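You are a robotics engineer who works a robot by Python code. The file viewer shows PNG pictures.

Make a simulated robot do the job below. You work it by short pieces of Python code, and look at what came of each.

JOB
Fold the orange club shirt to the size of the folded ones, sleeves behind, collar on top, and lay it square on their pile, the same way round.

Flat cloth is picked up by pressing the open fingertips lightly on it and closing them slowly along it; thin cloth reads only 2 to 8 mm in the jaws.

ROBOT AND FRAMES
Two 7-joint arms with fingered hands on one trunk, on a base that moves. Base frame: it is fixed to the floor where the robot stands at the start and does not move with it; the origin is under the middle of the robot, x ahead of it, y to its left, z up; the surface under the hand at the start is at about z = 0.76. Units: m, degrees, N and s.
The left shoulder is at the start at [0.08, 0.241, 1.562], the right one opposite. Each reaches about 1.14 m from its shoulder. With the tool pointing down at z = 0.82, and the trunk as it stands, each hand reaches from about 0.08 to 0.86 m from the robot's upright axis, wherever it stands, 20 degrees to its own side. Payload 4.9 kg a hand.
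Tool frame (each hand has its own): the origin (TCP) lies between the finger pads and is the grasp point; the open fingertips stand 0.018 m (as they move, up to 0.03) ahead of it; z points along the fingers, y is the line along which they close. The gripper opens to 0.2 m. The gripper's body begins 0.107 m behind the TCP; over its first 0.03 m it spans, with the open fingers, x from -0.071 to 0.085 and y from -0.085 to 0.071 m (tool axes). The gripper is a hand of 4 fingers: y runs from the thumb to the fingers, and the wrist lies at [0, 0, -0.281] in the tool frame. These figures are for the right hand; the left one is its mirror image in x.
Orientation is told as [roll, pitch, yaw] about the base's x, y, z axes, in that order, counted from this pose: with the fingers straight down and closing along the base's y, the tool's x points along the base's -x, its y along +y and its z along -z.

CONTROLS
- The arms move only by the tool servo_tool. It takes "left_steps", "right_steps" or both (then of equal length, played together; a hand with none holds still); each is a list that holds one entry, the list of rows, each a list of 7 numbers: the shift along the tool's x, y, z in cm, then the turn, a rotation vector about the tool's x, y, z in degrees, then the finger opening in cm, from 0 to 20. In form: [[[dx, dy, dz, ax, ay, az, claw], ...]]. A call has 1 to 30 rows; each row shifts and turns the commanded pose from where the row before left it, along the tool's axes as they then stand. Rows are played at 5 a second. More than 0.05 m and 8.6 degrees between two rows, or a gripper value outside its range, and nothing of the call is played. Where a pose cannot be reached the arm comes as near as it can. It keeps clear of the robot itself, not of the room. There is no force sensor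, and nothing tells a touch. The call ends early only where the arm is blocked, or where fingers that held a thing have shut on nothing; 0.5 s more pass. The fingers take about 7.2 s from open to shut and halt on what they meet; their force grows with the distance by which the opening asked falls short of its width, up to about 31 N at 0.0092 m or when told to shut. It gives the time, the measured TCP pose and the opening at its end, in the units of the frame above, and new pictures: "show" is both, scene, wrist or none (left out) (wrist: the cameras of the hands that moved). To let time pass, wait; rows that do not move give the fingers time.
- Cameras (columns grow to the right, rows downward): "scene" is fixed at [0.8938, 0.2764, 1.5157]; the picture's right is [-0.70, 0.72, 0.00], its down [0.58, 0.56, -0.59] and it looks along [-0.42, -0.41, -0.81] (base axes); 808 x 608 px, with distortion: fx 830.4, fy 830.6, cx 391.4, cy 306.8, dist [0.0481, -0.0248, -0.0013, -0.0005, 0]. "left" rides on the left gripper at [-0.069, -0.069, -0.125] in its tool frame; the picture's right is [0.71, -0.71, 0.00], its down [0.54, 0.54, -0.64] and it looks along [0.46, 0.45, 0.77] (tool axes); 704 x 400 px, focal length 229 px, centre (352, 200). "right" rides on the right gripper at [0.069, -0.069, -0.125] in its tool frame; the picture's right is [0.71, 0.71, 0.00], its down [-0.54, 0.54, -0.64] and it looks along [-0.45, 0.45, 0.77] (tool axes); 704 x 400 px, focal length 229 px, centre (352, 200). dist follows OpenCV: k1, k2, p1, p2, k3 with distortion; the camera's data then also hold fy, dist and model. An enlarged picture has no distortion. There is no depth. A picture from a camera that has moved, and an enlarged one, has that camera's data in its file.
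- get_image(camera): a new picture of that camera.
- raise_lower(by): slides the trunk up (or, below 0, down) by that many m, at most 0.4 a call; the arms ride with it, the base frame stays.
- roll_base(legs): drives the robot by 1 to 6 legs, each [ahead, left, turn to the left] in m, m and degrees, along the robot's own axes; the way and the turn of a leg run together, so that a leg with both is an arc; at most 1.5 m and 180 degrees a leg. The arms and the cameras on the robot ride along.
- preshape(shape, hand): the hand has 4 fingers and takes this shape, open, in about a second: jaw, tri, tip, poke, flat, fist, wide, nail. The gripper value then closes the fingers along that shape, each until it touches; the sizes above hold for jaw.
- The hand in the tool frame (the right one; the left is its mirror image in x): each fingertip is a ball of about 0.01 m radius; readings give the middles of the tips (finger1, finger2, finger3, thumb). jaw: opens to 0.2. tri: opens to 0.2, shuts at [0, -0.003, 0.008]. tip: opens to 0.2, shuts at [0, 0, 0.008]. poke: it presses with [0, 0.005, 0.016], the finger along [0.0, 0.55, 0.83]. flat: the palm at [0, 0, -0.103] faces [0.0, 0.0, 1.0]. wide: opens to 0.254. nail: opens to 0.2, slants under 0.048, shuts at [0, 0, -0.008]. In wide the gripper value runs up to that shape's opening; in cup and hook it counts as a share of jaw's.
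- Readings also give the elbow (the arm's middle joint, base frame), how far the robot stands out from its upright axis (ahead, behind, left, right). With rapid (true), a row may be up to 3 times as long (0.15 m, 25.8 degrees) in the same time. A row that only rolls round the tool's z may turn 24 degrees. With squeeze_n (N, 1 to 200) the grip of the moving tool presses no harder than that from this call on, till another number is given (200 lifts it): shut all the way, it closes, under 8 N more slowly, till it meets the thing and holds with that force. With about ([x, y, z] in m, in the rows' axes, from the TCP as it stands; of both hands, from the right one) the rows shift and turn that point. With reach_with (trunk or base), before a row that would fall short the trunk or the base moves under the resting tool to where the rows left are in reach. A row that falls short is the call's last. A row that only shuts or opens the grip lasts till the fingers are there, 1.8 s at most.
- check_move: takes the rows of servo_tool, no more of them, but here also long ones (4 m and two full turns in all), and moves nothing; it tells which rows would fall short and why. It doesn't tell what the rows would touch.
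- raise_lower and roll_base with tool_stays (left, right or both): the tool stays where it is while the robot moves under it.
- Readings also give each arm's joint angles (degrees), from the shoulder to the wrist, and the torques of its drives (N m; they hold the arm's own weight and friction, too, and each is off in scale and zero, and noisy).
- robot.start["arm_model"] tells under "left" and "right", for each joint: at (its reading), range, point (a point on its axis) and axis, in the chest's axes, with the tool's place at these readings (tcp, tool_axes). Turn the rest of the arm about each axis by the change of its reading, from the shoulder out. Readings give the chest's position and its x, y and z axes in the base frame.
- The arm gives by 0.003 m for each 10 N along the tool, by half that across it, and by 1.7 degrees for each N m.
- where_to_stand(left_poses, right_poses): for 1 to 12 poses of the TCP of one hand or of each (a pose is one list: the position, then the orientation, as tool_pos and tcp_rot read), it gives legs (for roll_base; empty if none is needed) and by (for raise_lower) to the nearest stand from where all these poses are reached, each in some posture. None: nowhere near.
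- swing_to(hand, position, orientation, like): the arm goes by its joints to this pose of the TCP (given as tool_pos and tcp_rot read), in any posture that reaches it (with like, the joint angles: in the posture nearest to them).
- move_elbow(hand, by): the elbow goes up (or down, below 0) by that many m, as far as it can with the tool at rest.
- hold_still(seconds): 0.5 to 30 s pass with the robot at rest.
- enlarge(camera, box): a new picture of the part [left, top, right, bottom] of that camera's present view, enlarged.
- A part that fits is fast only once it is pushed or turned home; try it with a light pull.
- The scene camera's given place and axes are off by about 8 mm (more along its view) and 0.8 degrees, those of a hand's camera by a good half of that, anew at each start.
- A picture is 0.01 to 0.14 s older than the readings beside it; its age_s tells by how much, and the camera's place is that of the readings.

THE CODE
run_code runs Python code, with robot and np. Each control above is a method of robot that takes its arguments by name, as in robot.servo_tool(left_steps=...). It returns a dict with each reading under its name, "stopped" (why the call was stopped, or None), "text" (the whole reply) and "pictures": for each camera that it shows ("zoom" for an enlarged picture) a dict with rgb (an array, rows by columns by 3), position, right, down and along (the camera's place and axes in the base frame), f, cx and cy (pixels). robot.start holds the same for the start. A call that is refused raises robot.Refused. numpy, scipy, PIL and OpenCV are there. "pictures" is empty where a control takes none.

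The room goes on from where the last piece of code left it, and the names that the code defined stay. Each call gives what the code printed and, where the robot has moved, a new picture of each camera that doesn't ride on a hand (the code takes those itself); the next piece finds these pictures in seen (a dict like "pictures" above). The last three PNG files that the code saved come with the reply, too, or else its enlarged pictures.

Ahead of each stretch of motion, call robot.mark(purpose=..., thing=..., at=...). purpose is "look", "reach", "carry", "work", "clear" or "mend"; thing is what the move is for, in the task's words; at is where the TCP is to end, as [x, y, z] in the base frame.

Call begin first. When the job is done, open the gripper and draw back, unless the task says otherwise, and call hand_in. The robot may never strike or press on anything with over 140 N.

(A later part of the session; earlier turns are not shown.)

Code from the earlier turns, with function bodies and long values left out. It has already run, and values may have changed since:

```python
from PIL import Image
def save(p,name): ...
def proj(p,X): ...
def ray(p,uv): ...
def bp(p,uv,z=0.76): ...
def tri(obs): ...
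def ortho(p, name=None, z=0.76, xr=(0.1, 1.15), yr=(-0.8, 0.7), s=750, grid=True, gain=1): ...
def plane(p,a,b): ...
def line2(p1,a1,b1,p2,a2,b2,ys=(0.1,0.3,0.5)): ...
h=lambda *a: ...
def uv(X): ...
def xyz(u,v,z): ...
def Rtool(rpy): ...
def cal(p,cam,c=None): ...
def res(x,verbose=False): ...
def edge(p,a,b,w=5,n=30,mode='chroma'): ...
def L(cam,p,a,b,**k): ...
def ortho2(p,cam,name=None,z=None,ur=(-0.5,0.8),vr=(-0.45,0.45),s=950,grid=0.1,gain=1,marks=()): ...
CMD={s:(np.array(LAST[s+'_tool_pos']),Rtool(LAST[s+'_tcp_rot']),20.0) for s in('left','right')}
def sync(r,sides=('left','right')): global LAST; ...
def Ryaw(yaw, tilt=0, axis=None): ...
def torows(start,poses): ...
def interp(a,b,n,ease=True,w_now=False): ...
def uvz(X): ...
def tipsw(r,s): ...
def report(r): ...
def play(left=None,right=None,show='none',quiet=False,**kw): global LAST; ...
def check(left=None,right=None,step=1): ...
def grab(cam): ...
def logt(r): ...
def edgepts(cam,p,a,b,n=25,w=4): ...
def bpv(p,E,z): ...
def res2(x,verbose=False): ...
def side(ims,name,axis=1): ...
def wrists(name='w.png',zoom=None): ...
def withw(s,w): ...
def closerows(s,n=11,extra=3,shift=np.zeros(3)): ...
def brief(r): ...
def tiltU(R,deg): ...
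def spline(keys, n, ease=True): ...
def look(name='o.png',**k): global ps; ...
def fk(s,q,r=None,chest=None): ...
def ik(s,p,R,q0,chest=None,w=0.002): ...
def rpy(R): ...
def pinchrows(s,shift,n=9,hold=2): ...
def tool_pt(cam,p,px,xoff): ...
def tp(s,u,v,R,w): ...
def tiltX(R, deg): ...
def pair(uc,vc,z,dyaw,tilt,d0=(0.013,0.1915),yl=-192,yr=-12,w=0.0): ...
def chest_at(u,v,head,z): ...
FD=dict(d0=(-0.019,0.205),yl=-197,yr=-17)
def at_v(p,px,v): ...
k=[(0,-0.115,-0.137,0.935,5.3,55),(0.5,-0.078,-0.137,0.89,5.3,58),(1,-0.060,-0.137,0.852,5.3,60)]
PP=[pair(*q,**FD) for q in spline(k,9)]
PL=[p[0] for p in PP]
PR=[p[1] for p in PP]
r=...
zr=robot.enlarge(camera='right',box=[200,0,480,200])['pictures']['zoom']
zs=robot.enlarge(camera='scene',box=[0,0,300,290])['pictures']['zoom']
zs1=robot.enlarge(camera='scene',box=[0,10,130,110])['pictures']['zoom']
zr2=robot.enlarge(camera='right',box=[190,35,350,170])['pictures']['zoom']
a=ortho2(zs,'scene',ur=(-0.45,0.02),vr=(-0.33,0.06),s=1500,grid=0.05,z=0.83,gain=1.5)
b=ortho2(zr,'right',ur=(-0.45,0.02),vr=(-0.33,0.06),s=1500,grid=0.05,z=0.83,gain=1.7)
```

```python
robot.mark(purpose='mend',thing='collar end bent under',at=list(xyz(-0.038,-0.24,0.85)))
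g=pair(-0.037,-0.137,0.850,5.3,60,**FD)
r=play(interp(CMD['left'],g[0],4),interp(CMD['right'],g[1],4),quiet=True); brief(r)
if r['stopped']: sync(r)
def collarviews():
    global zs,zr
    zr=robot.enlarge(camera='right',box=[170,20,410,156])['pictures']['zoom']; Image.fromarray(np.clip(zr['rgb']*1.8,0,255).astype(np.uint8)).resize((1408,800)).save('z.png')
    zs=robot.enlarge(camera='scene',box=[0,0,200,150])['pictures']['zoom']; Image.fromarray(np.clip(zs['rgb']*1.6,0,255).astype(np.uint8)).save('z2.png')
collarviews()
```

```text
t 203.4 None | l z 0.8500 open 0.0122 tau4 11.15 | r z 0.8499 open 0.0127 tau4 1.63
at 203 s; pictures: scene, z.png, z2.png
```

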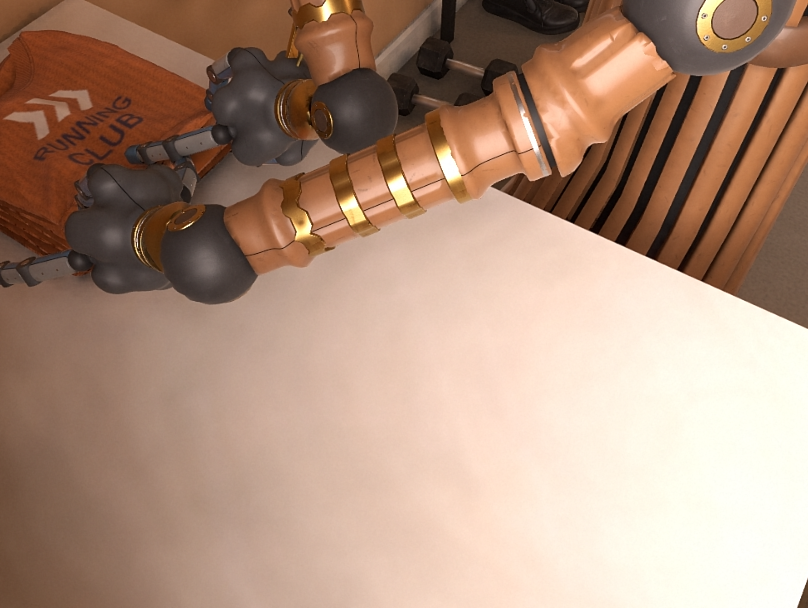

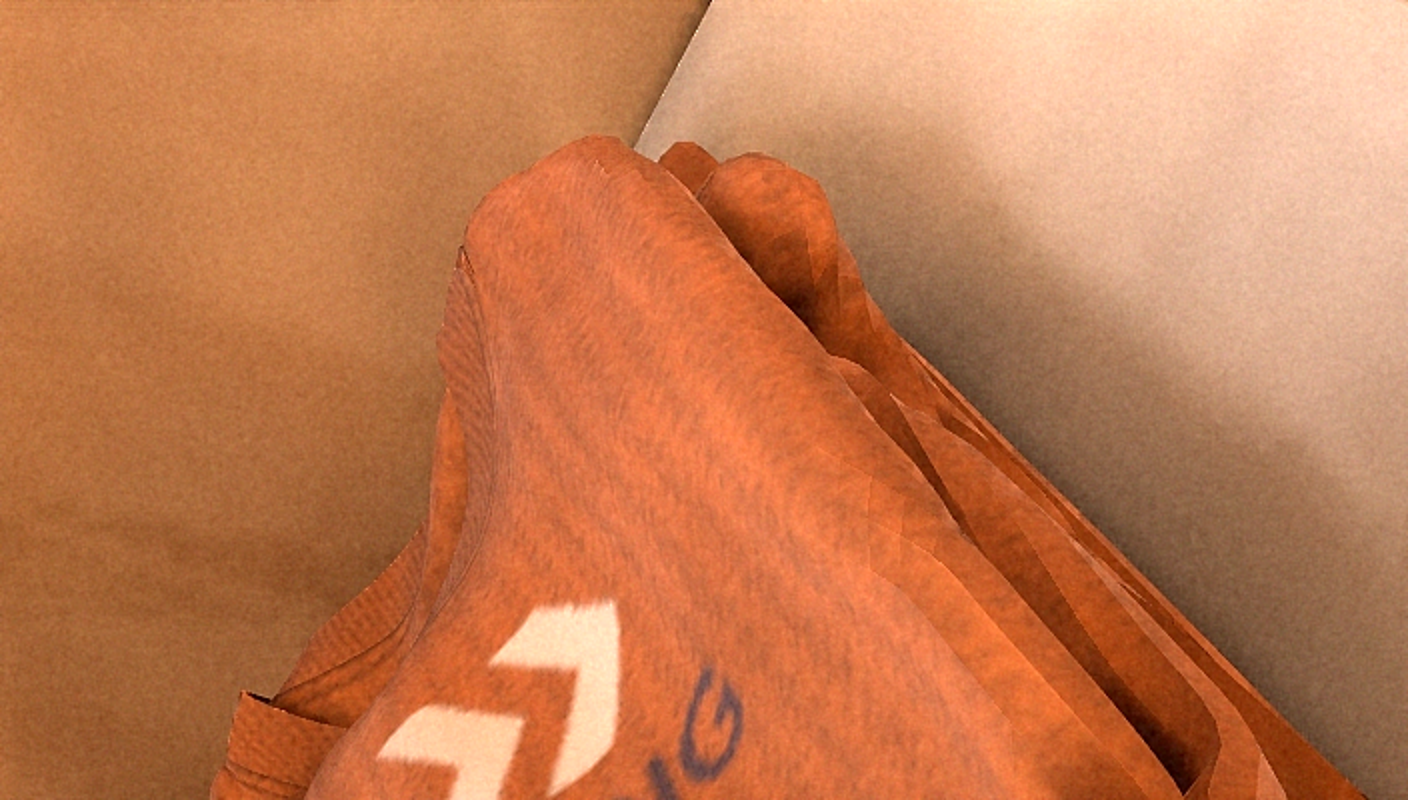

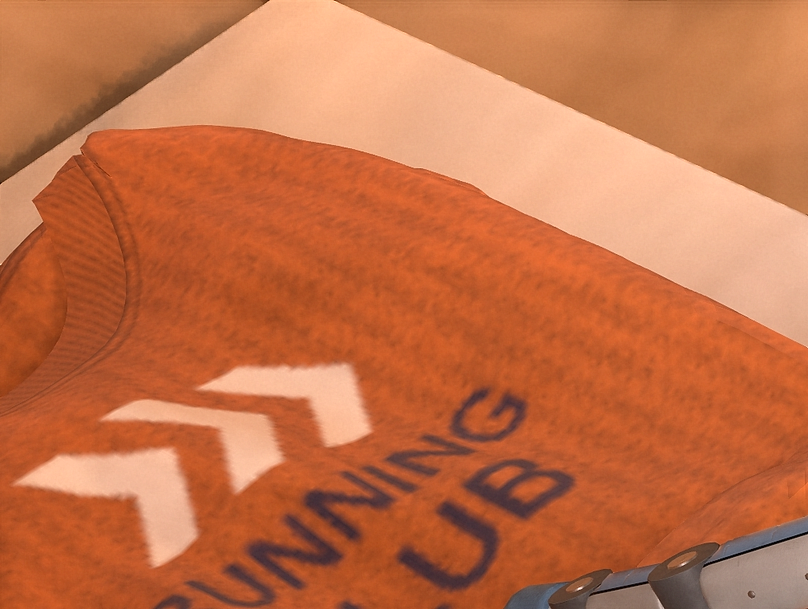

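```python
for n,a_,b_ in [('chev near tip',(196,389),(488,665)),('chev near corner',(351,364),(614,600)),('chev mid tip',(100,420),(376,758)),('band outer end',(81,151),(463,248)),('near tip',(34,200),(437,345)),('inner',(44,224),(451,392))]:
    X,e=tri([(cal(zs,'scene'),a_),(cal(zr,'right'),np.array(b_)/2)]); print(n,uvz(X),np.round(e,4))
q=cal(zr,'right')
for n,px in [('far tip',(242,692)),('far band end',(213,790)),('shoulder top',(600,137)),('hem bulge',(755,153)),('dark bit',(685,143))]:
    print(n,[uvz(bp(q,np.array(px)/2,z)).round(3) for z in (0.795,0.81,0.825,0.84)])
zr2=robot.enlarge(camera='right',box=[225,35,325,125])['pictures']['zoom']; zr3=robot.enlarge(camera='right',box=[185,90,285,190])['pictures']['zoom']
side([np.clip(zr2['rgb']*1.8,0,255).astype(np.uint8),np.clip(zr3['rgb']*1.8,0,255).astype(np.uint8)],'z.png')
zs1=robot.enlarge(camera='scene',box=[0,15,100,90])['pictures']['zoom']; Image.fromarray(np.clip(zs1['rgb']*1.7,0,255).astype(np.uint8)).save('z2.png')
```

```text
chev near tip [-0.2471 -0.1594  0.8231] [0.0018 0.0018]
chev near corner [-0.2202 -0.1966  0.8195] [0.0023 0.0023]
chev mid tip [-0.2474 -0.1262  0.8349] [0.0018 0.0018]
band outer end [-0.3574 -0.2174  0.8277] [0.0012 0.0012]
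near tip [-0.354  -0.1931  0.8248] [0.0006 0.0006]
inner [-0.344  -0.1872  0.8219] [0.0008 0.0008]
far tip [array([-0.452, -0.021,  0.795]), array([-0.41 , -0.044,  0.81 ]), array([-0.368, -0.067,  0.825]), array([-0.326, -0.09 ,  0.84 ])]
far band end [array([-0.436,  0.013,  0.795]), array([-0.395, -0.013,  0.81 ]), array([-0.354, -0.039,  0.825]), array([-0.314, -0.065,  0.84 ])]
shoulder top [array([-0.401, -0.257,  0.795]), array([-0.363, -0.26 ,  0.81 ]), array([-0.325, -0.263,  0.825]), array([-0.288, -0.266,  0.84 ])]
hem bulge [array([-0.319, -0.283,  0.795]), array([-0.288, -0.284,  0.81 ]), array([-0.257, -0.285,  0.825]), array([-0.226, -0.286,  0.84 ])]
dark bit [array([-0.353, -0.272,  0.795]), array([-0.32 , -0.274,  0.81 ]), array([-0.286, -0.276,  0.825]), array([-0.252, -0.278,  0.84 ])]
at 203 s; pictures: z.png, z2.png
```

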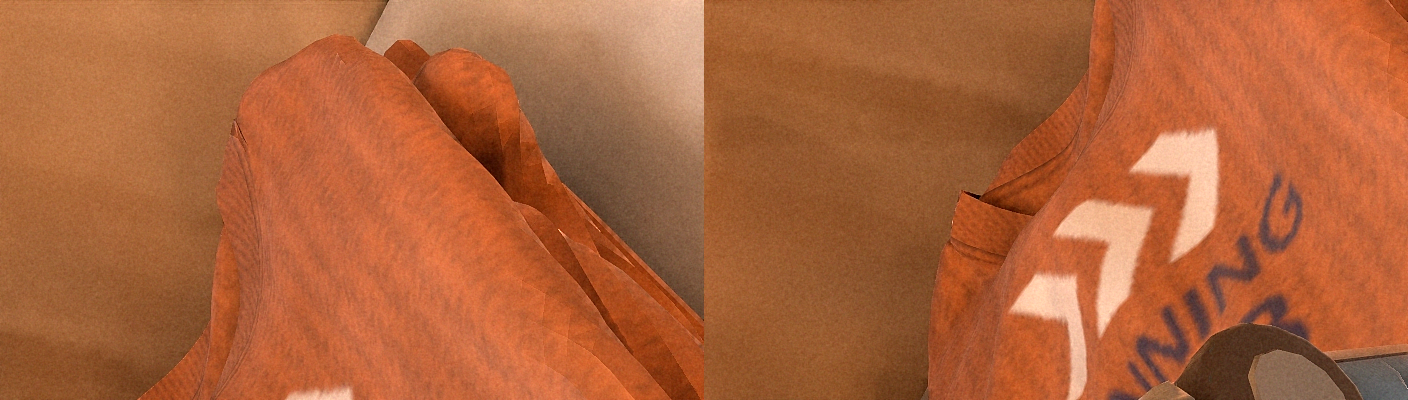

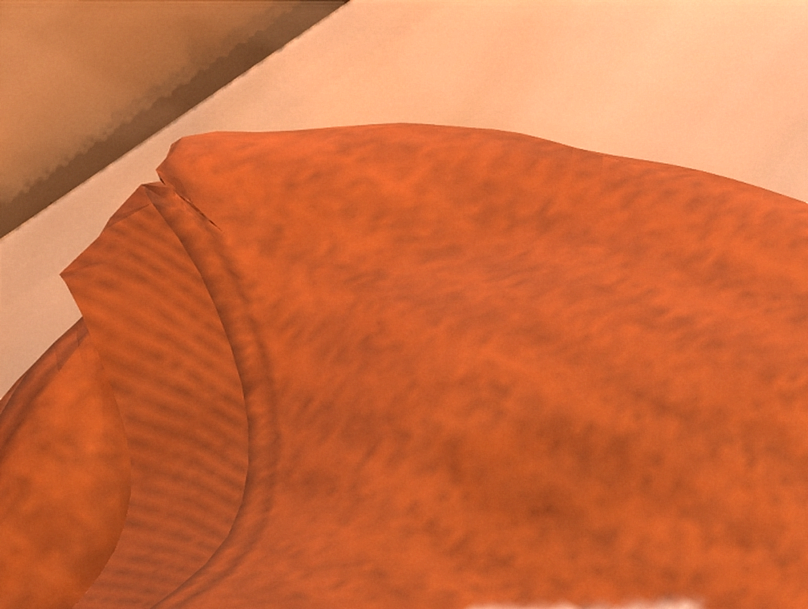

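```python
robot.mark(purpose='carry',thing='folded orange shirt square on the pile',at=list(xyz(-0.052,-0.24,0.841)))
k=[(0,-0.037,-0.137,0.850,5.3,60),(0.4,-0.038,-0.1365,0.843,5.3,62),(1,-0.052,-0.136,0.841,5.3,63)]
PP=[pair(*q,**FD) for q in spline(k,6)]; PL=[p[0] for p in PP]; PR=[p[1] for p in PP]
r=check(PL,PR)
if 'every row' in r['text']:
    r=play(PL,PR)
    if r['stopped']: sync(r)
wrists(); collarviews()
```

```text
every row is in reach
left fingertips at the last pose, as now bent (base frame): [[0.578, -0.379, 0.837], [0.693, -0.385, 0.839], [0.81, -0.383, 0.838], [0.695, -0.37, 0.822]]
right fingertips at the last pose, as now bent (base frame): [[0.369, -0.416, 0.839], [0.492, -0.409, 0.824], [0.608, -0.421, 0.838], [0.492, -0.422, 0.84]]
t 205.0 stopped None chest z 1.6125
  left uvz [-0.052  -0.0331  0.8405] err mm [ 0.0377 -0.0613 -0.5   ] rot err 0.4 open 0.0122 elbow [ 0.4496 -0.2275  1.193 ]
     q [47.7, 18.4, -67.0, 54.2, 96.6, -46.2, -103.4] tau [1.31, 16.08, 4.8, 11.34, 1.27, -0.16, 0.1]
     tips [[-0.116, -0.0007, 0.0057], [-0.0011, 0.0031, 0.0088], [0.1164, -0.0001, 0.0066], [-0.0002, -0.0178, 0.0043]]
  right uvz [-0.0524 -0.2398  0.8412] err mm [-0.3801 -0.8569  0.2   ] rot err 0.3 open 0.0127 elbow [ 0.0227 -0.3865  1.295 ]
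     q [-20.4, 47.8, -124.8, 47.2, 46.0, -99.2, -17.5] tau [1.39, 24.89, 5.94, 0.13, -0.29, -1.64, 0.11]
     tips [[0.1231, 0.0002, 0.0039], [0.0002, 0.0177, 0.0031], [-0.1158, -0.0015, 0.006], [0.0, -0.0042, 0.0068]]
at 205 s; pictures: scene, w.png, z.png, z2.png
```

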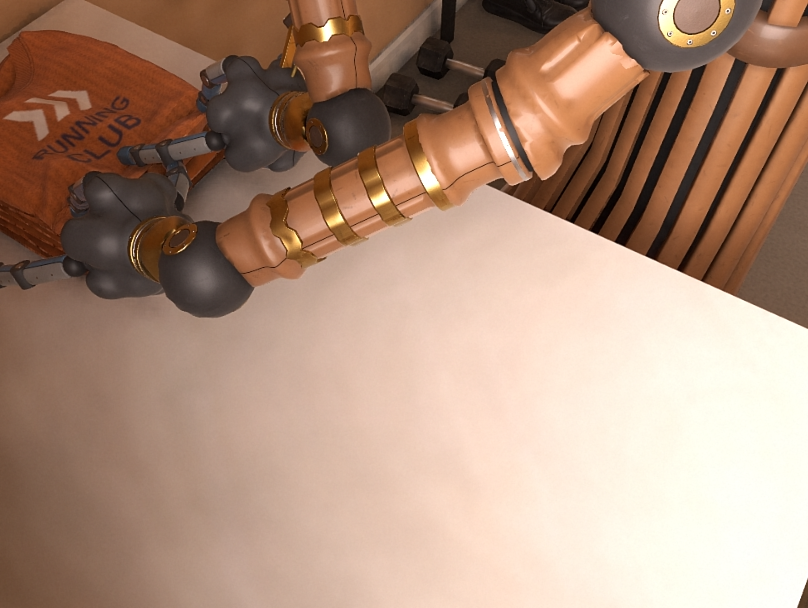

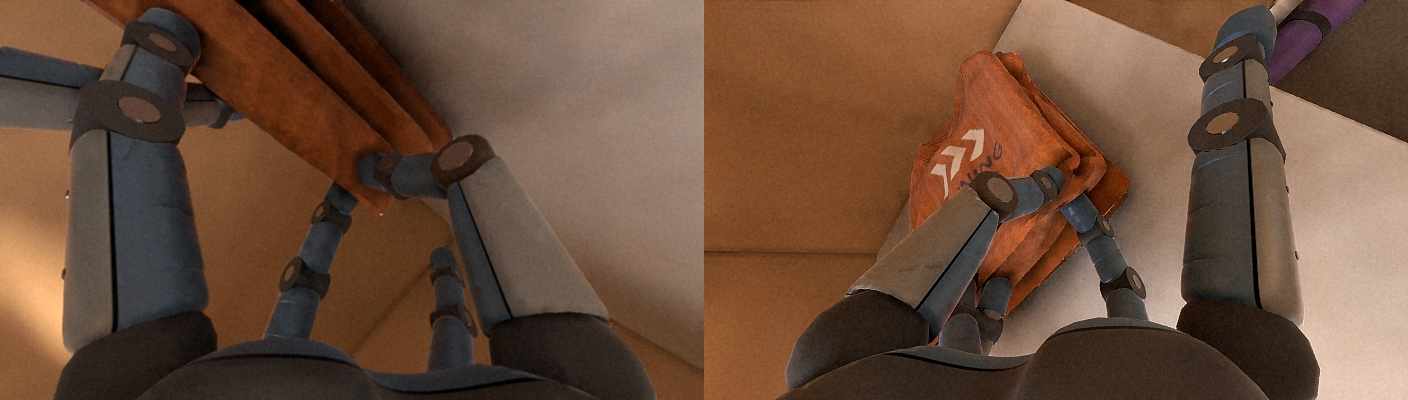

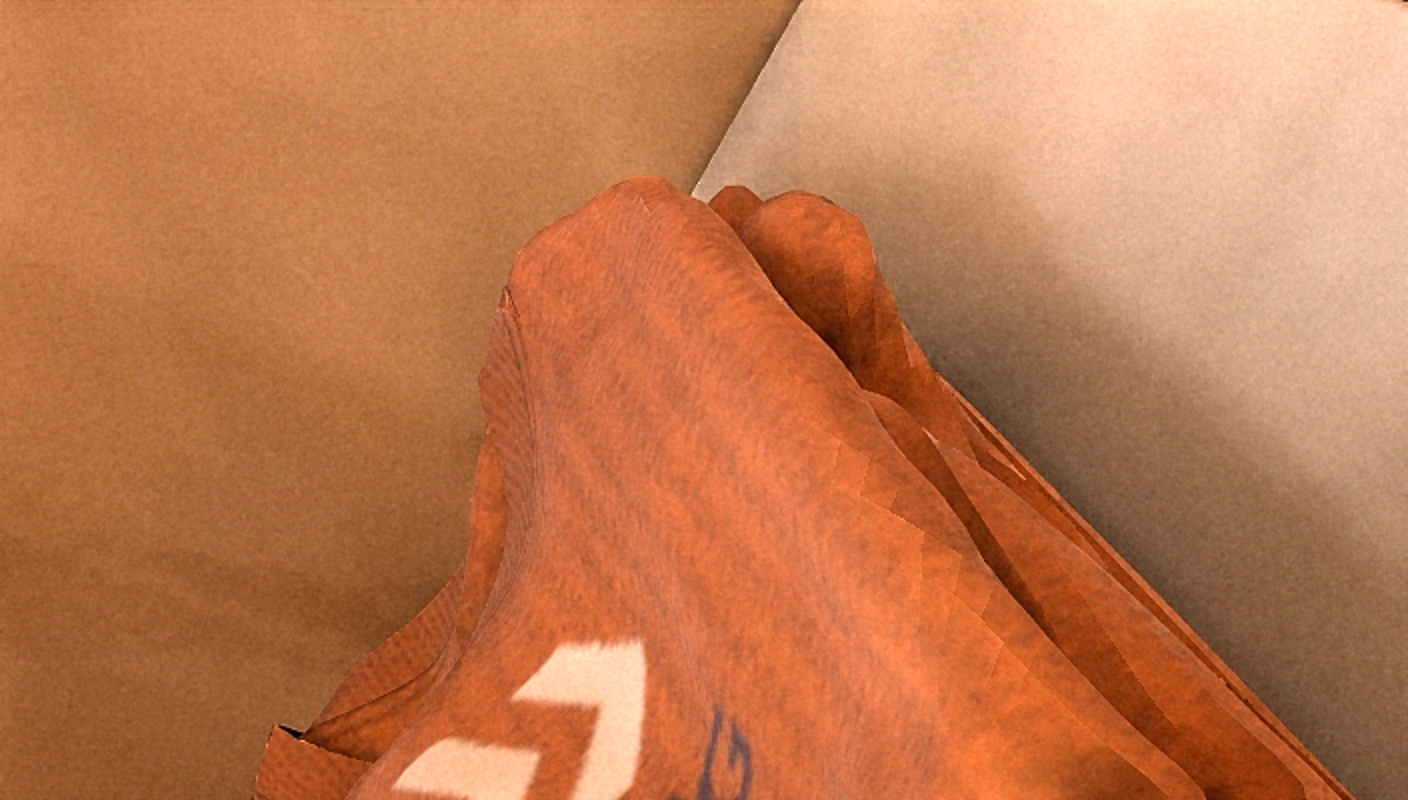

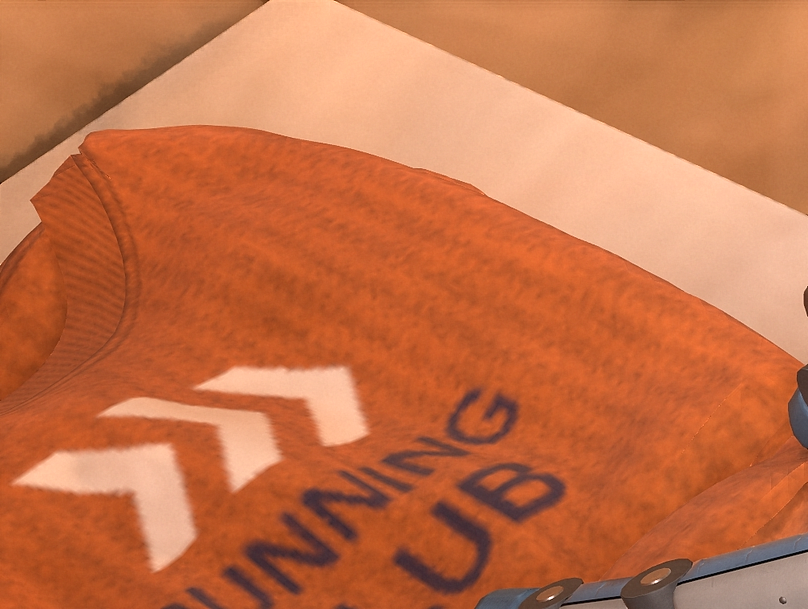

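```python
robot.mark(purpose='clear',thing='folded orange shirt on the pile',at=list(xyz(0.06,-0.25,1.02)))
a=pair(-0.050,-0.136,0.840,5.3,63,w=3.5,**FD); b=pair(0.005,-0.136,0.846,5.3,60,w=4.5,**FD)
FD2=dict(d0=(-0.019,0.26),yl=-197,yr=-17)
c=pair(0.05,-0.125,1.02,3,28,w=7,**FD2)
PL=interp(CMD['left'],a[0],7,w_now=True)+interp(a[0],b[0],6); PR=interp(CMD['right'],a[1],7,w_now=True)+interp(a[1],b[1],6)
PL2=interp(b[0],c[0],10); PR2=interp(b[1],c[1],10)
r=check(PL+PL2,PR+PR2)
if 'every row' in r['text']:
    r=play(PL,PR,quiet=True); brief(r)
    wrists('w0.png')
    if not r['stopped']: r=play(PL2,PR2)
    if r['stopped']: sync(r)
wrists()
```

```text
every row is in reach
left fingertips at the last pose, as now bent (base frame): [[0.598, -0.266, 1.014], [0.712, -0.278, 1.013], [0.829, -0.28, 1.015], [0.714, -0.257, 1.008]]
right fingertips at the last pose, as now bent (base frame): [[0.333, -0.309, 1.016], [0.457, -0.3, 1.009], [0.572, -0.325, 1.015], [0.456, -0.321, 1.016]]
t 208.7 None | l z 0.8456 open 0.0439 tau4 11.22 | r z 0.8458 open 0.0451 tau4 1.02
t 211.9 stopped None chest z 1.6131
  left uvz [0.0464 0.0042 1.0193] err mm [-0.888  -1.1259 -0.7   ] rot err 0.3 open 0.0689 elbow [ 0.5201 -0.1918  1.212 ]
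     q [67.0, 25.5, -81.4, 100.6, 45.2, -82.9, -43.4] tau [0.38, 14.07, 7.06, 11.53, 0.46, 0.71, -0.06]
     tips [[-0.1456, 0.0001, -0.0134], [-0.0001, 0.0437, 0.0083], [0.1457, 0.0004, -0.0124], [-0.0004, -0.0451, 0.0074]]
  right uvz [ 0.0519 -0.256   1.019 ] err mm [-0.748  -0.6896 -1.    ] rot err 0.2 open 0.0691 elbow [-0.1709 -0.4068  1.393 ]
     q [8.5, 62.9, -115.6, 105.6, 52.0, -103.5, -7.7] tau [2.66, 23.78, 11.51, 6.01, -0.38, -0.87, 0.28]
     tips [[0.1453, -0.0003, -0.013], [0.0008, 0.0449, 0.008], [-0.1446, 0.0, -0.0105], [-0.0008, -0.0452, 0.0083]]
at 212 s; pictures: scene, w0.png, w.png
```

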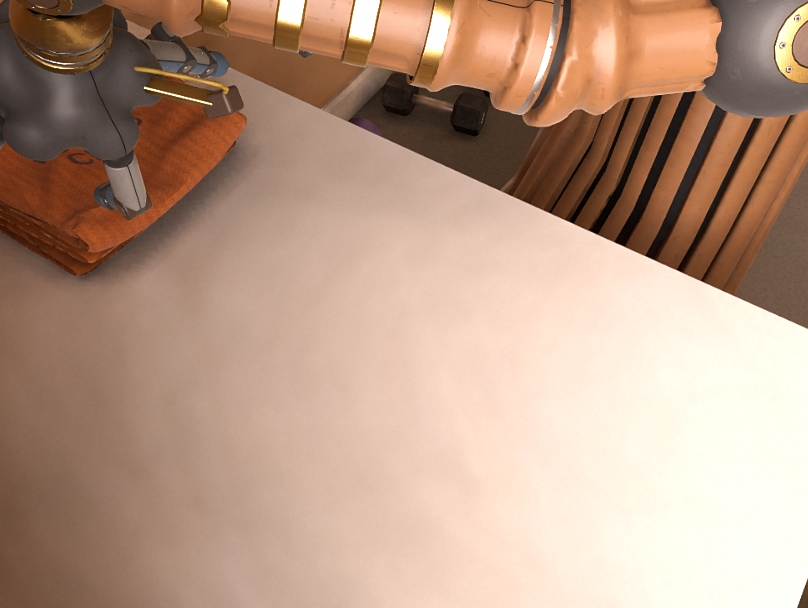

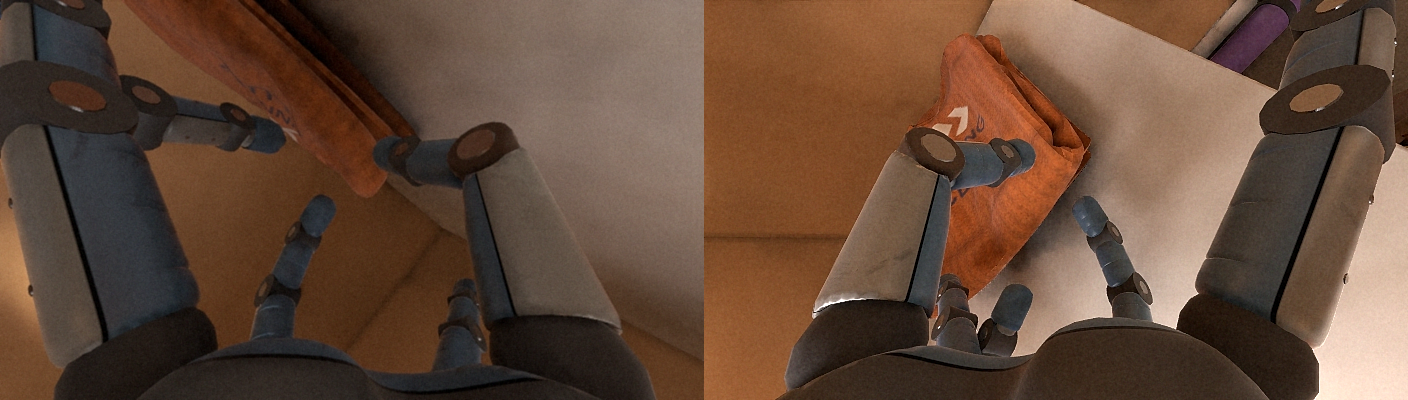

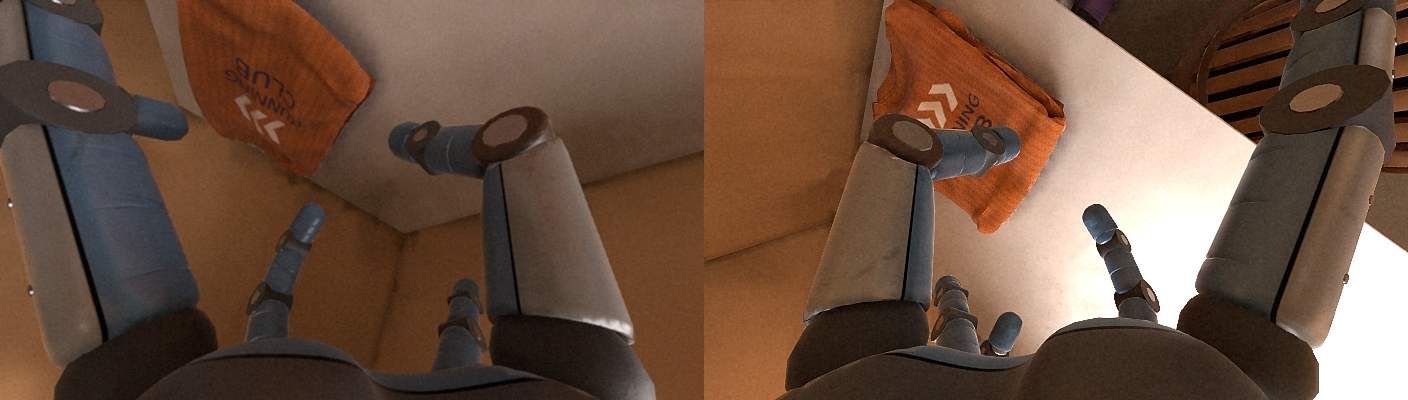

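```python
zl=robot.enlarge(camera='left',box=[110,0,450,193])['pictures']['zoom']; zr=robot.enlarge(camera='right',box=[60,0,480,240])['pictures']['zoom']
Image.fromarray(np.clip(zl['rgb']*1.7,0,255).astype(np.uint8)).resize((1408,800),Image.BICUBIC).save('z.png')
Image.fromarray(np.clip(zr['rgb']*1.6,0,255).astype(np.uint8)).resize((1408,800),Image.BICUBIC).save('z2.png')
PILE=[(-0.04,-0.275),(-0.034,-0.14),(-0.04,-0.008),(-0.355,0.002),(-0.362,-0.05),(-0.381,-0.068),(-0.368,-0.135),(-0.385,-0.21),(-0.368,-0.23),(-0.362,-0.274)]
kw=dict(ur=(-0.45,0.03),vr=(-0.33,0.06),s=1450,grid=0.05,z=0.822,gain=1.6,marks=PILE)
side([ortho2(zl,'left',**kw),ortho2(zr,'right',**kw)],'o.png')
```

```text
at 212 s; pictures: z.png, z2.png, o.png
```

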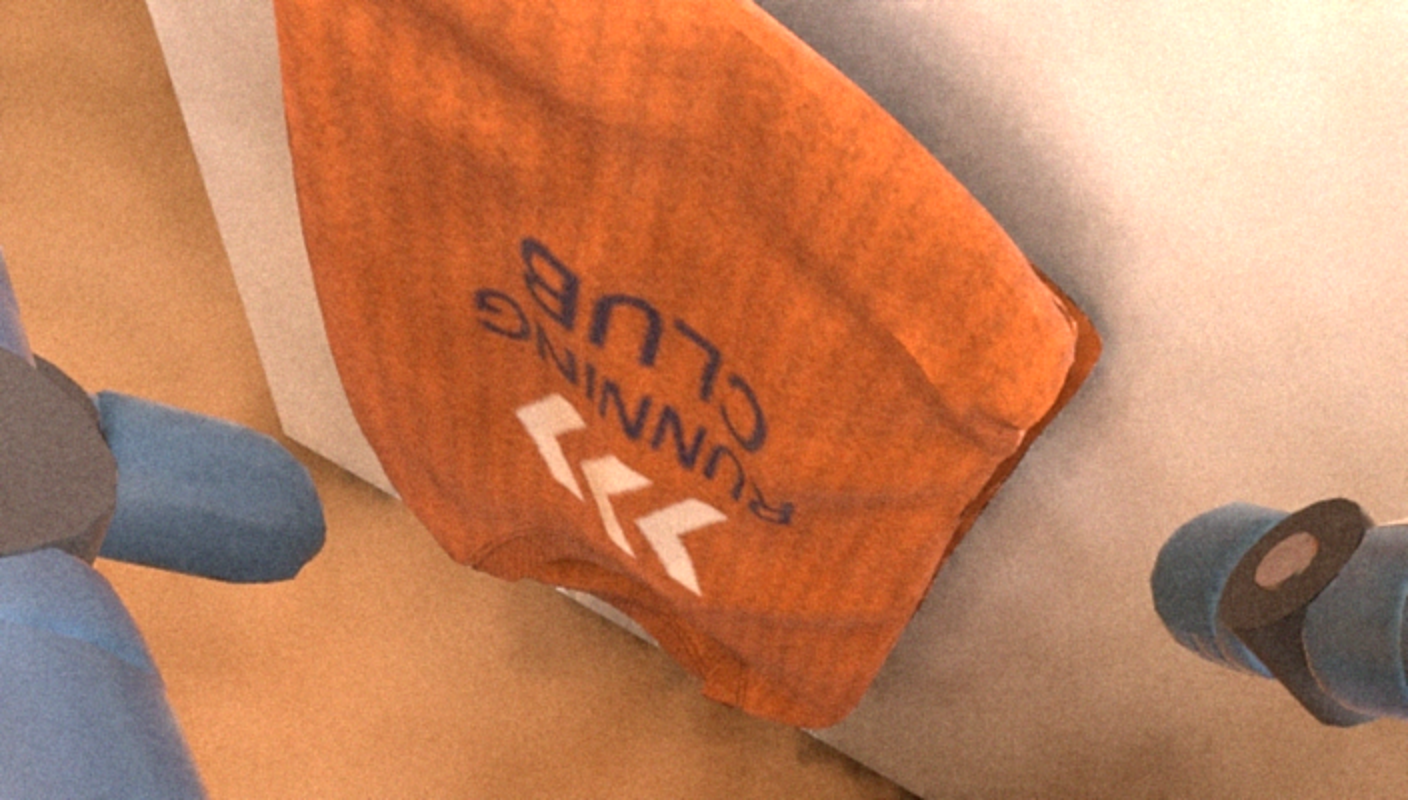

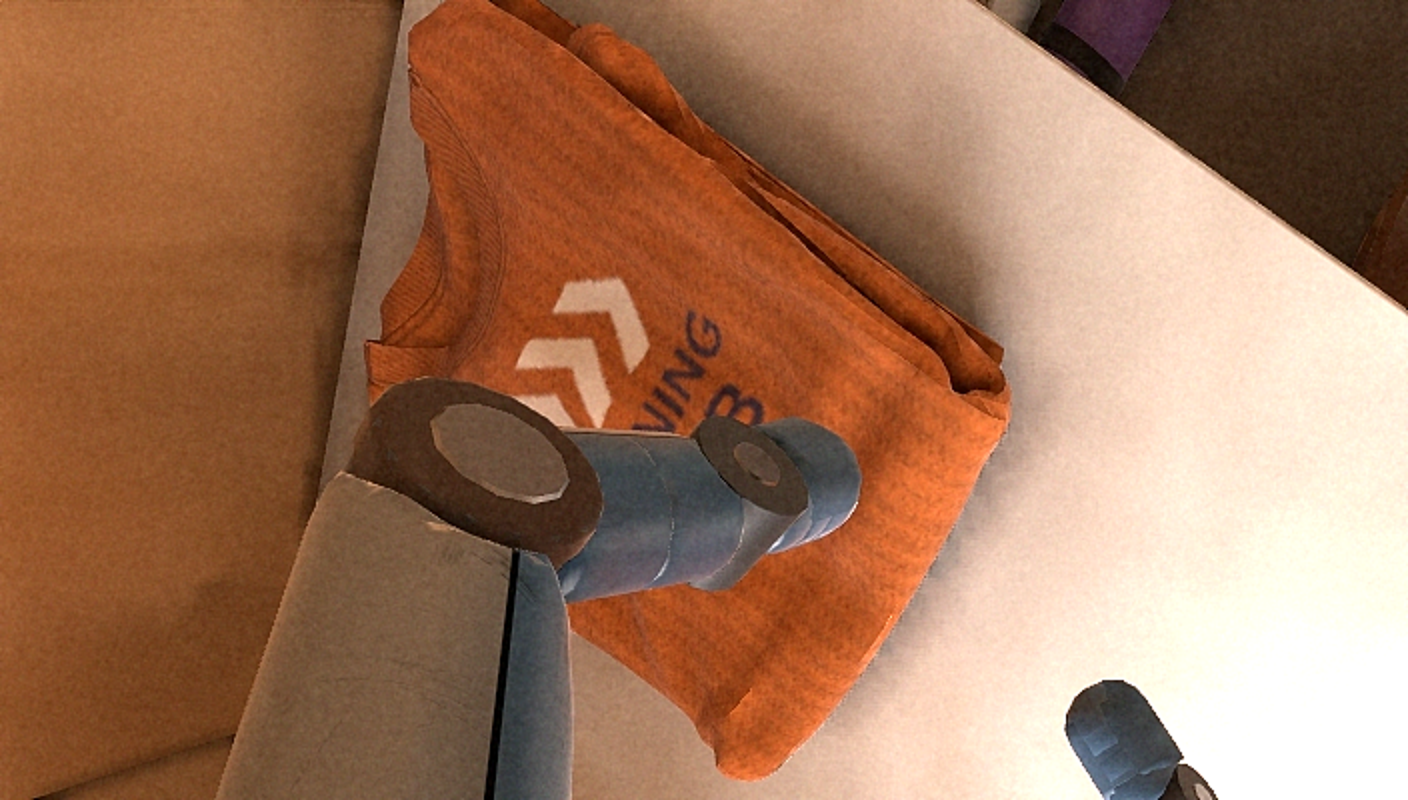

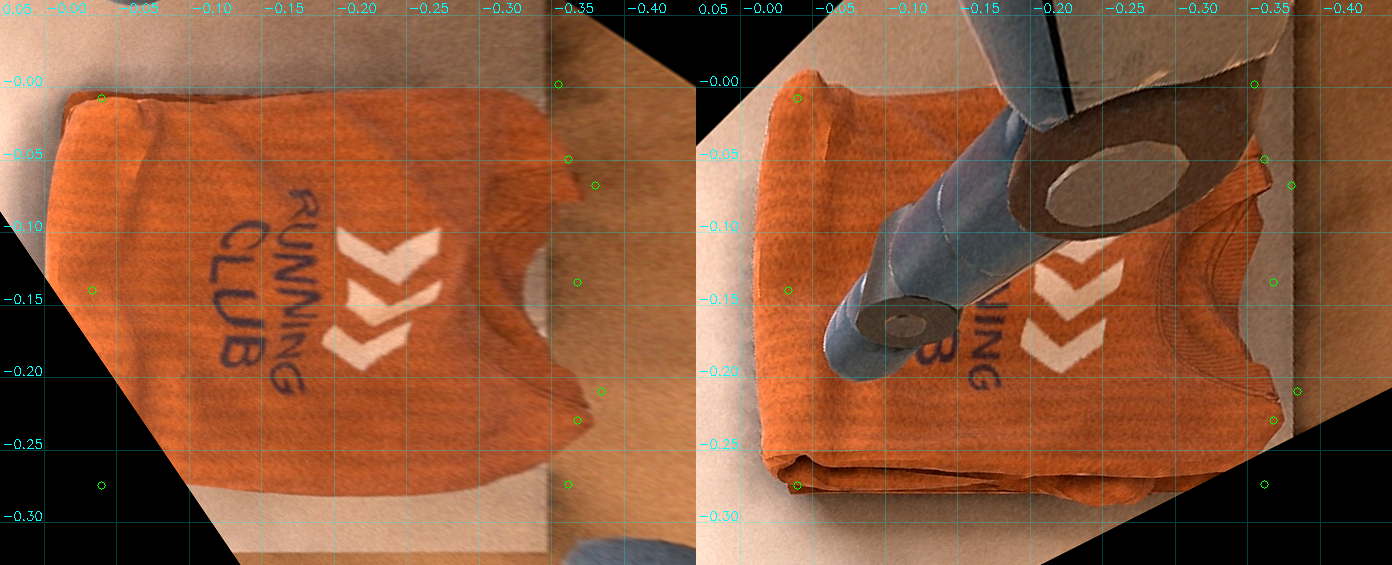

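```python
ql=cal(zl,'left'); qr=cal(zr,'right')
for n,a_,b_ in [('near chev tip',(584,500),(553,313)),('near chev corner',(515,413),(620,277)),('near chev low',(556,394),(650,352)),('mid chev tip',(634,558),(517,367)),('far collar tip',(703,692),(365,341)),('near band end',(472,568),(410,68)),('near tip',(512,582),(411,125)),('G',(474,300),(712,313)),('far dent',(1022,432),(712,745))]:
    X,e=tri([(ql,h(*a_)),(qr,h(*b_))]); print(n,uvz(X),np.round(e,4))
# fold edge: silhouettes from left, right and scene cameras
ps=grab('scene'); qs=cal(ps,'scene')
for z in (0.80,0.81,0.82):
    print(z,'L',[uv(bp(ql,h(*p),z)).round(3) for p in [(760,3),(900,120),(1030,265)]],'R',[uv(bp(qr,h(*p),z)).round(3) for p in [(1008,420),(935,565),(830,715)]])
zs=robot.enlarge(camera='scene',box=[0,80,280,290])['pictures']['zoom']; Image.fromarray(np.clip(zs['rgb']*1.5,0,255).astype(np.uint8)).save('z.png')
zr2=robot.enlarge(camera='right',box=[130,0,290,125])['pictures']['zoom']; Image.fromarray(np.clip(zr2['rgb']*1.8,0,255).astype(np.uint8)).resize((1408,800),Image.BICUBIC).save('z2.png')
```

```text
near chev tip [-0.2492 -0.1602  0.8243] [0.0004 0.0004]
near chev corner [-0.2233 -0.1968  0.8199] [0.0001 0.0001]
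near chev low [-0.1902 -0.1767  0.8238] [0.0001 0.0001]
mid chev tip [-0.2499 -0.1279  0.8366] [0.0004 0.0004]
far collar tip [-0.3531 -0.0761  0.831 ] [0.0015 0.0015]
near band end [-0.3639 -0.2175  0.8276] [0.0003 0.0003]
near tip [-0.3565 -0.1945  0.8272] [0.0003 0.0003]
G [-0.1684 -0.2121  0.8221] [0.0004 0.0004]
far dent [-0.0577 -0.01    0.8318] [0.0008 0.0008]
0.8 L [array([-0.014, -0.136]), array([-0.016, -0.089]), array([-0.027, -0.036])] R [array([-0.022, -0.253]), array([-0.013, -0.172]), array([-0.017, -0.056])]
0.81 L [array([-0.008, -0.133]), array([-0.009, -0.087]), array([-0.02 , -0.036])] R [array([-0.019, -0.255]), array([-0.011, -0.176]), array([-0.014, -0.063])]
0.82 L [array([-0.001, -0.129]), array([-0.003, -0.085]), array([-0.014, -0.036])] R [array([-0.017, -0.257]), array([-0.009, -0.18 ]), array([-0.012, -0.071])]
at 212 s; pictures: z.png, z2.png
```

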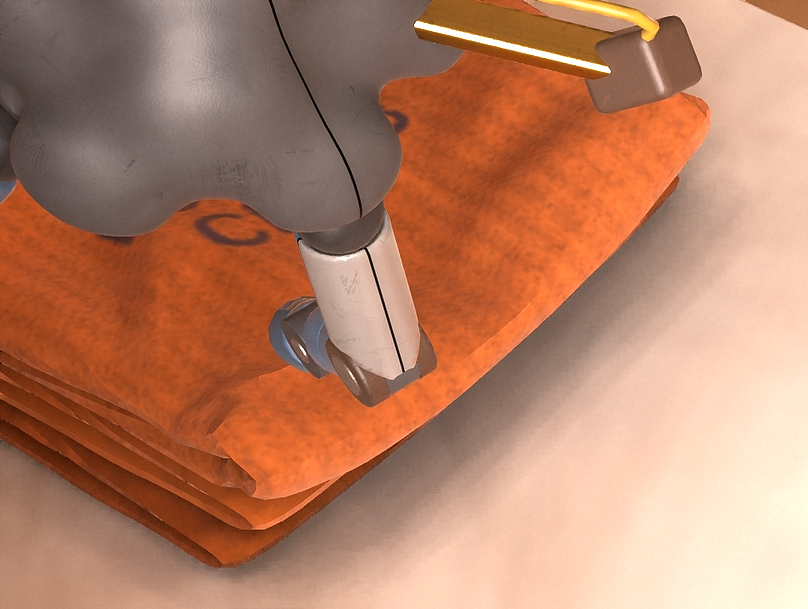

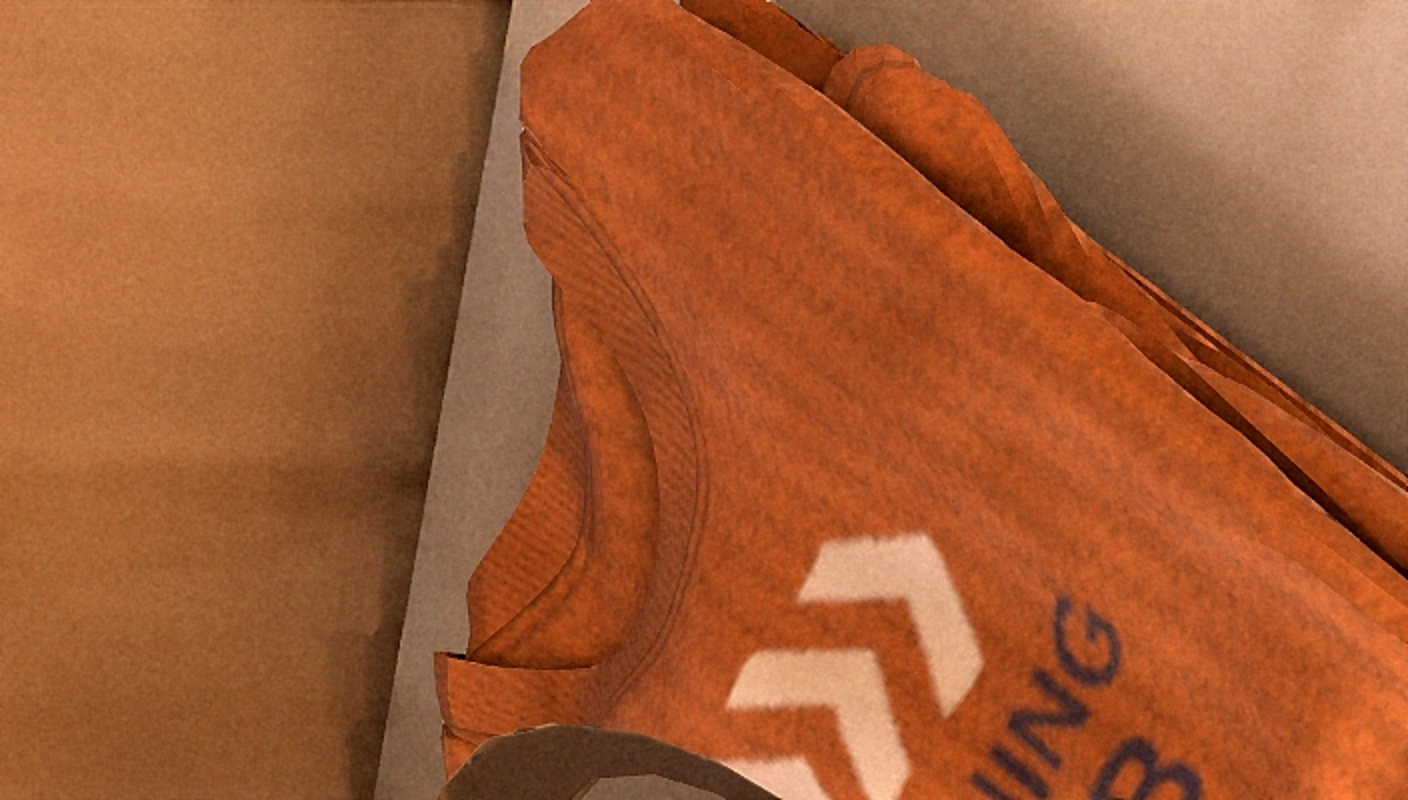

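```python
robot.mark(purpose='mend',thing='folded orange shirt: flatten the collar and square it on the pile',at=list(xyz(-0.245,-0.137,0.818)))
RJ=Ryaw(-45)
gL=(xyz(0.42,-0.12,1.06),Ryaw(-190),15.0); gR=(xyz(-0.2505,-0.137,0.985),RJ,15.0)
PL=interp(CMD['left'],gL,16); 
mid=(xyz(-0.07,-0.25,1.01),tiltX(Ryaw(-25),16),11.0)
PR=interp(CMD['right'],mid,7,ease=False)+interp(mid,gR,9,ease=False)
r=check(PL,PR)
if 'every row' in r['text']:
    r=play(PL,PR,quiet=True); brief(r)
    r=robot.preshape(shape='jaw',hand='right')
    r=robot.raise_lower(by=-0.105); sync(r); CMD['right']=withw('right',20.0); report(r)
    print(uvz(tipsw(r,'right')))
    wrists(); collarviews()
    save(grab('right'),'z.png')
```

```text
every row is in reach
left fingertips at the last pose, as now bent (base frame): [[0.375, 0.07, 1.072], [0.522, 0.028, 1.052], [0.667, 0.074, 1.073], [0.521, 0.117, 1.052]]
right fingertips at the last pose, as now bent (base frame): [[0.508, -0.508, 0.998], [0.655, -0.553, 0.977], [0.748, -0.672, 0.996], [0.604, -0.628, 0.977]]
t 216.4 None | l z 1.0593 open 0.1478 tau4 7.78 | r z 0.9846 open 0.1481 tau4 4.03
t 219.1 stopped None chest z 1.5086
  left uvz [ 0.4192 -0.1214  0.955 ] err mm [0. 0. 0.] rot err 0.0 open 0.1478 elbow [ 0.8088 -0.125   1.385 ]
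     q [96.3, 77.6, -134.8, 138.9, 46.4, -73.1, -5.8] tau [0.18, 19.88, 8.59, 6.88, -0.27, -0.03, 0.04]
     tips [[-0.1456, 0.0001, -0.0134], [0.0005, 0.0855, 0.0073], [0.1457, 0.0004, -0.0124], [0.0002, -0.0844, 0.0079]]
  right uvz [-0.2514 -0.1382  0.881 ] err mm [0. 0. 0.] rot err 0.0 open 0.1994 elbow [-0.2703 -0.5325  1.304 ]
     q [32.1, 63.8, -102.0, 74.0, 66.9, -72.2, -36.4] tau [1.52, 30.53, 12.8, 3.79, -0.09, 0.13, 0.21]
     tips [[0.1098, 0.0, 0.0092], [-0.0002, 0.1095, 0.0086], [-0.1111, 0.0002, 0.0079], [-0.0007, -0.1103, 0.0082]]
[[-0.1738 -0.2158  0.8718]
 [-0.1741 -0.0606  0.8726]
 [-0.3298 -0.0595  0.8731]
 [-0.3299 -0.2157  0.8726]]
at 219 s; pictures: scene, w.png, z2.png, z.png
```

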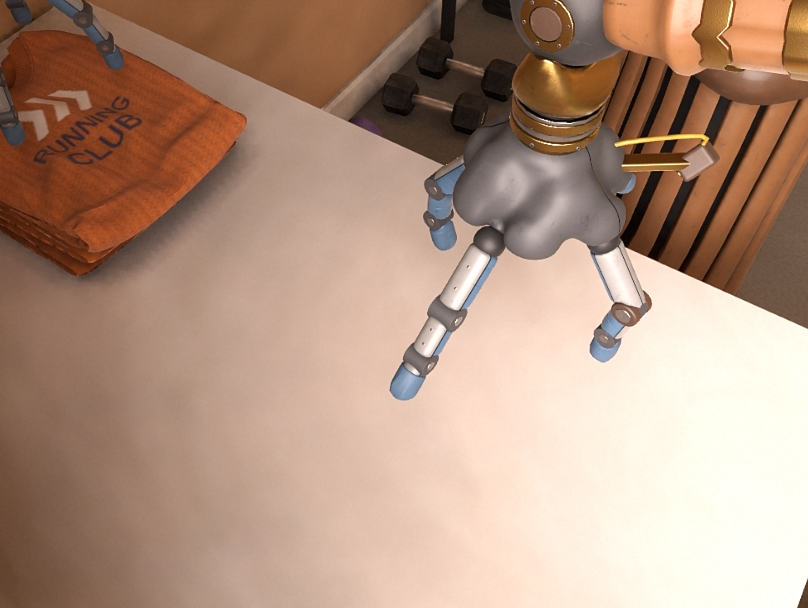

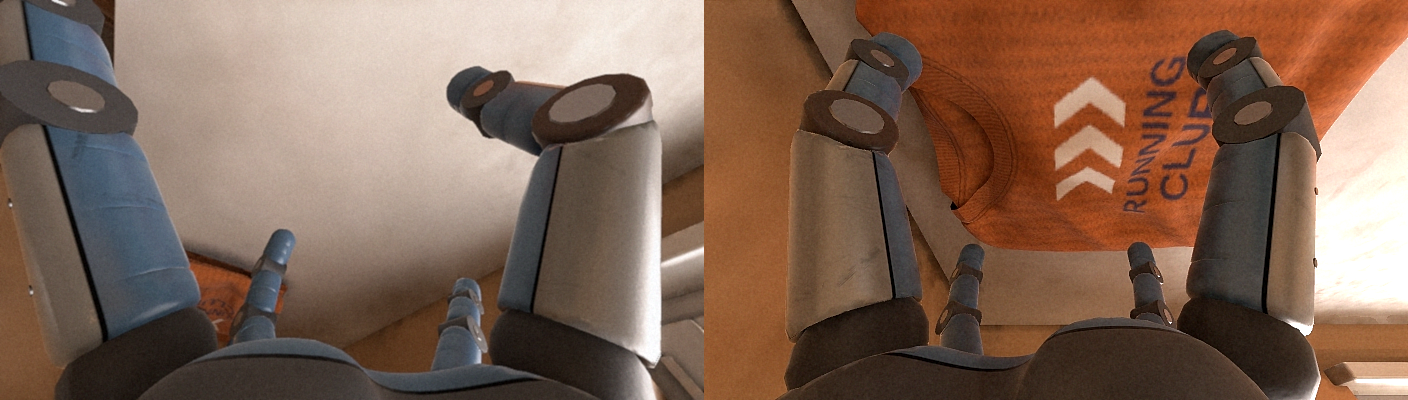

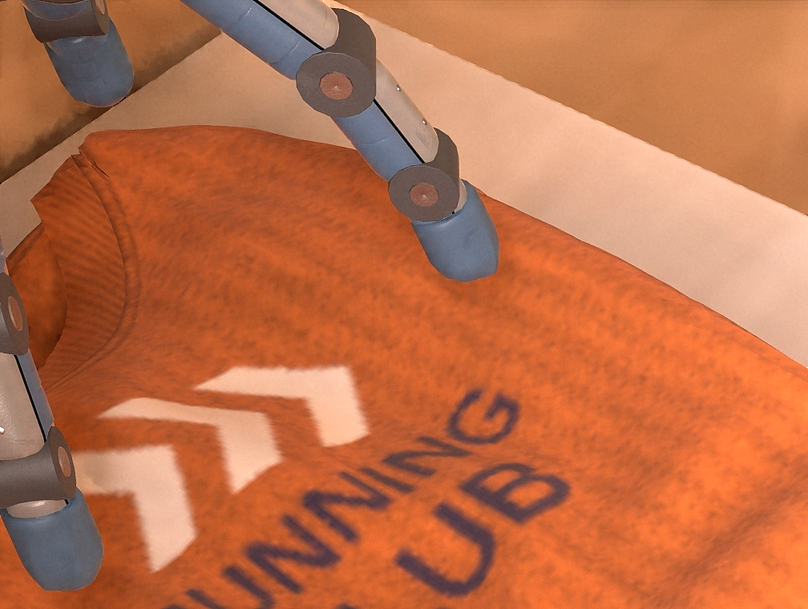

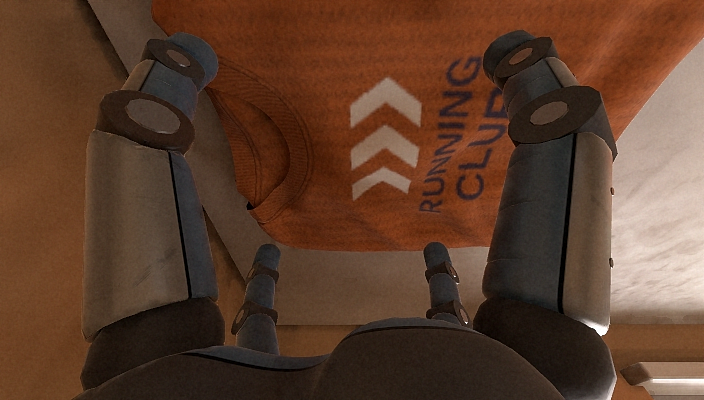

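```python
ps=grab('scene'); Image.fromarray(np.clip(ps['rgb']*1.3,0,255).astype(np.uint8)).save('s.png')
wrists()
zs=robot.enlarge(camera='scene',box=[0,0,320,240])['pictures']['zoom']; Image.fromarray(np.clip(zs['rgb']*1.6,0,255).astype(np.uint8)).save('z2.png')
```

```text
at 219 s; pictures: s.png, w.png, z2.png
```

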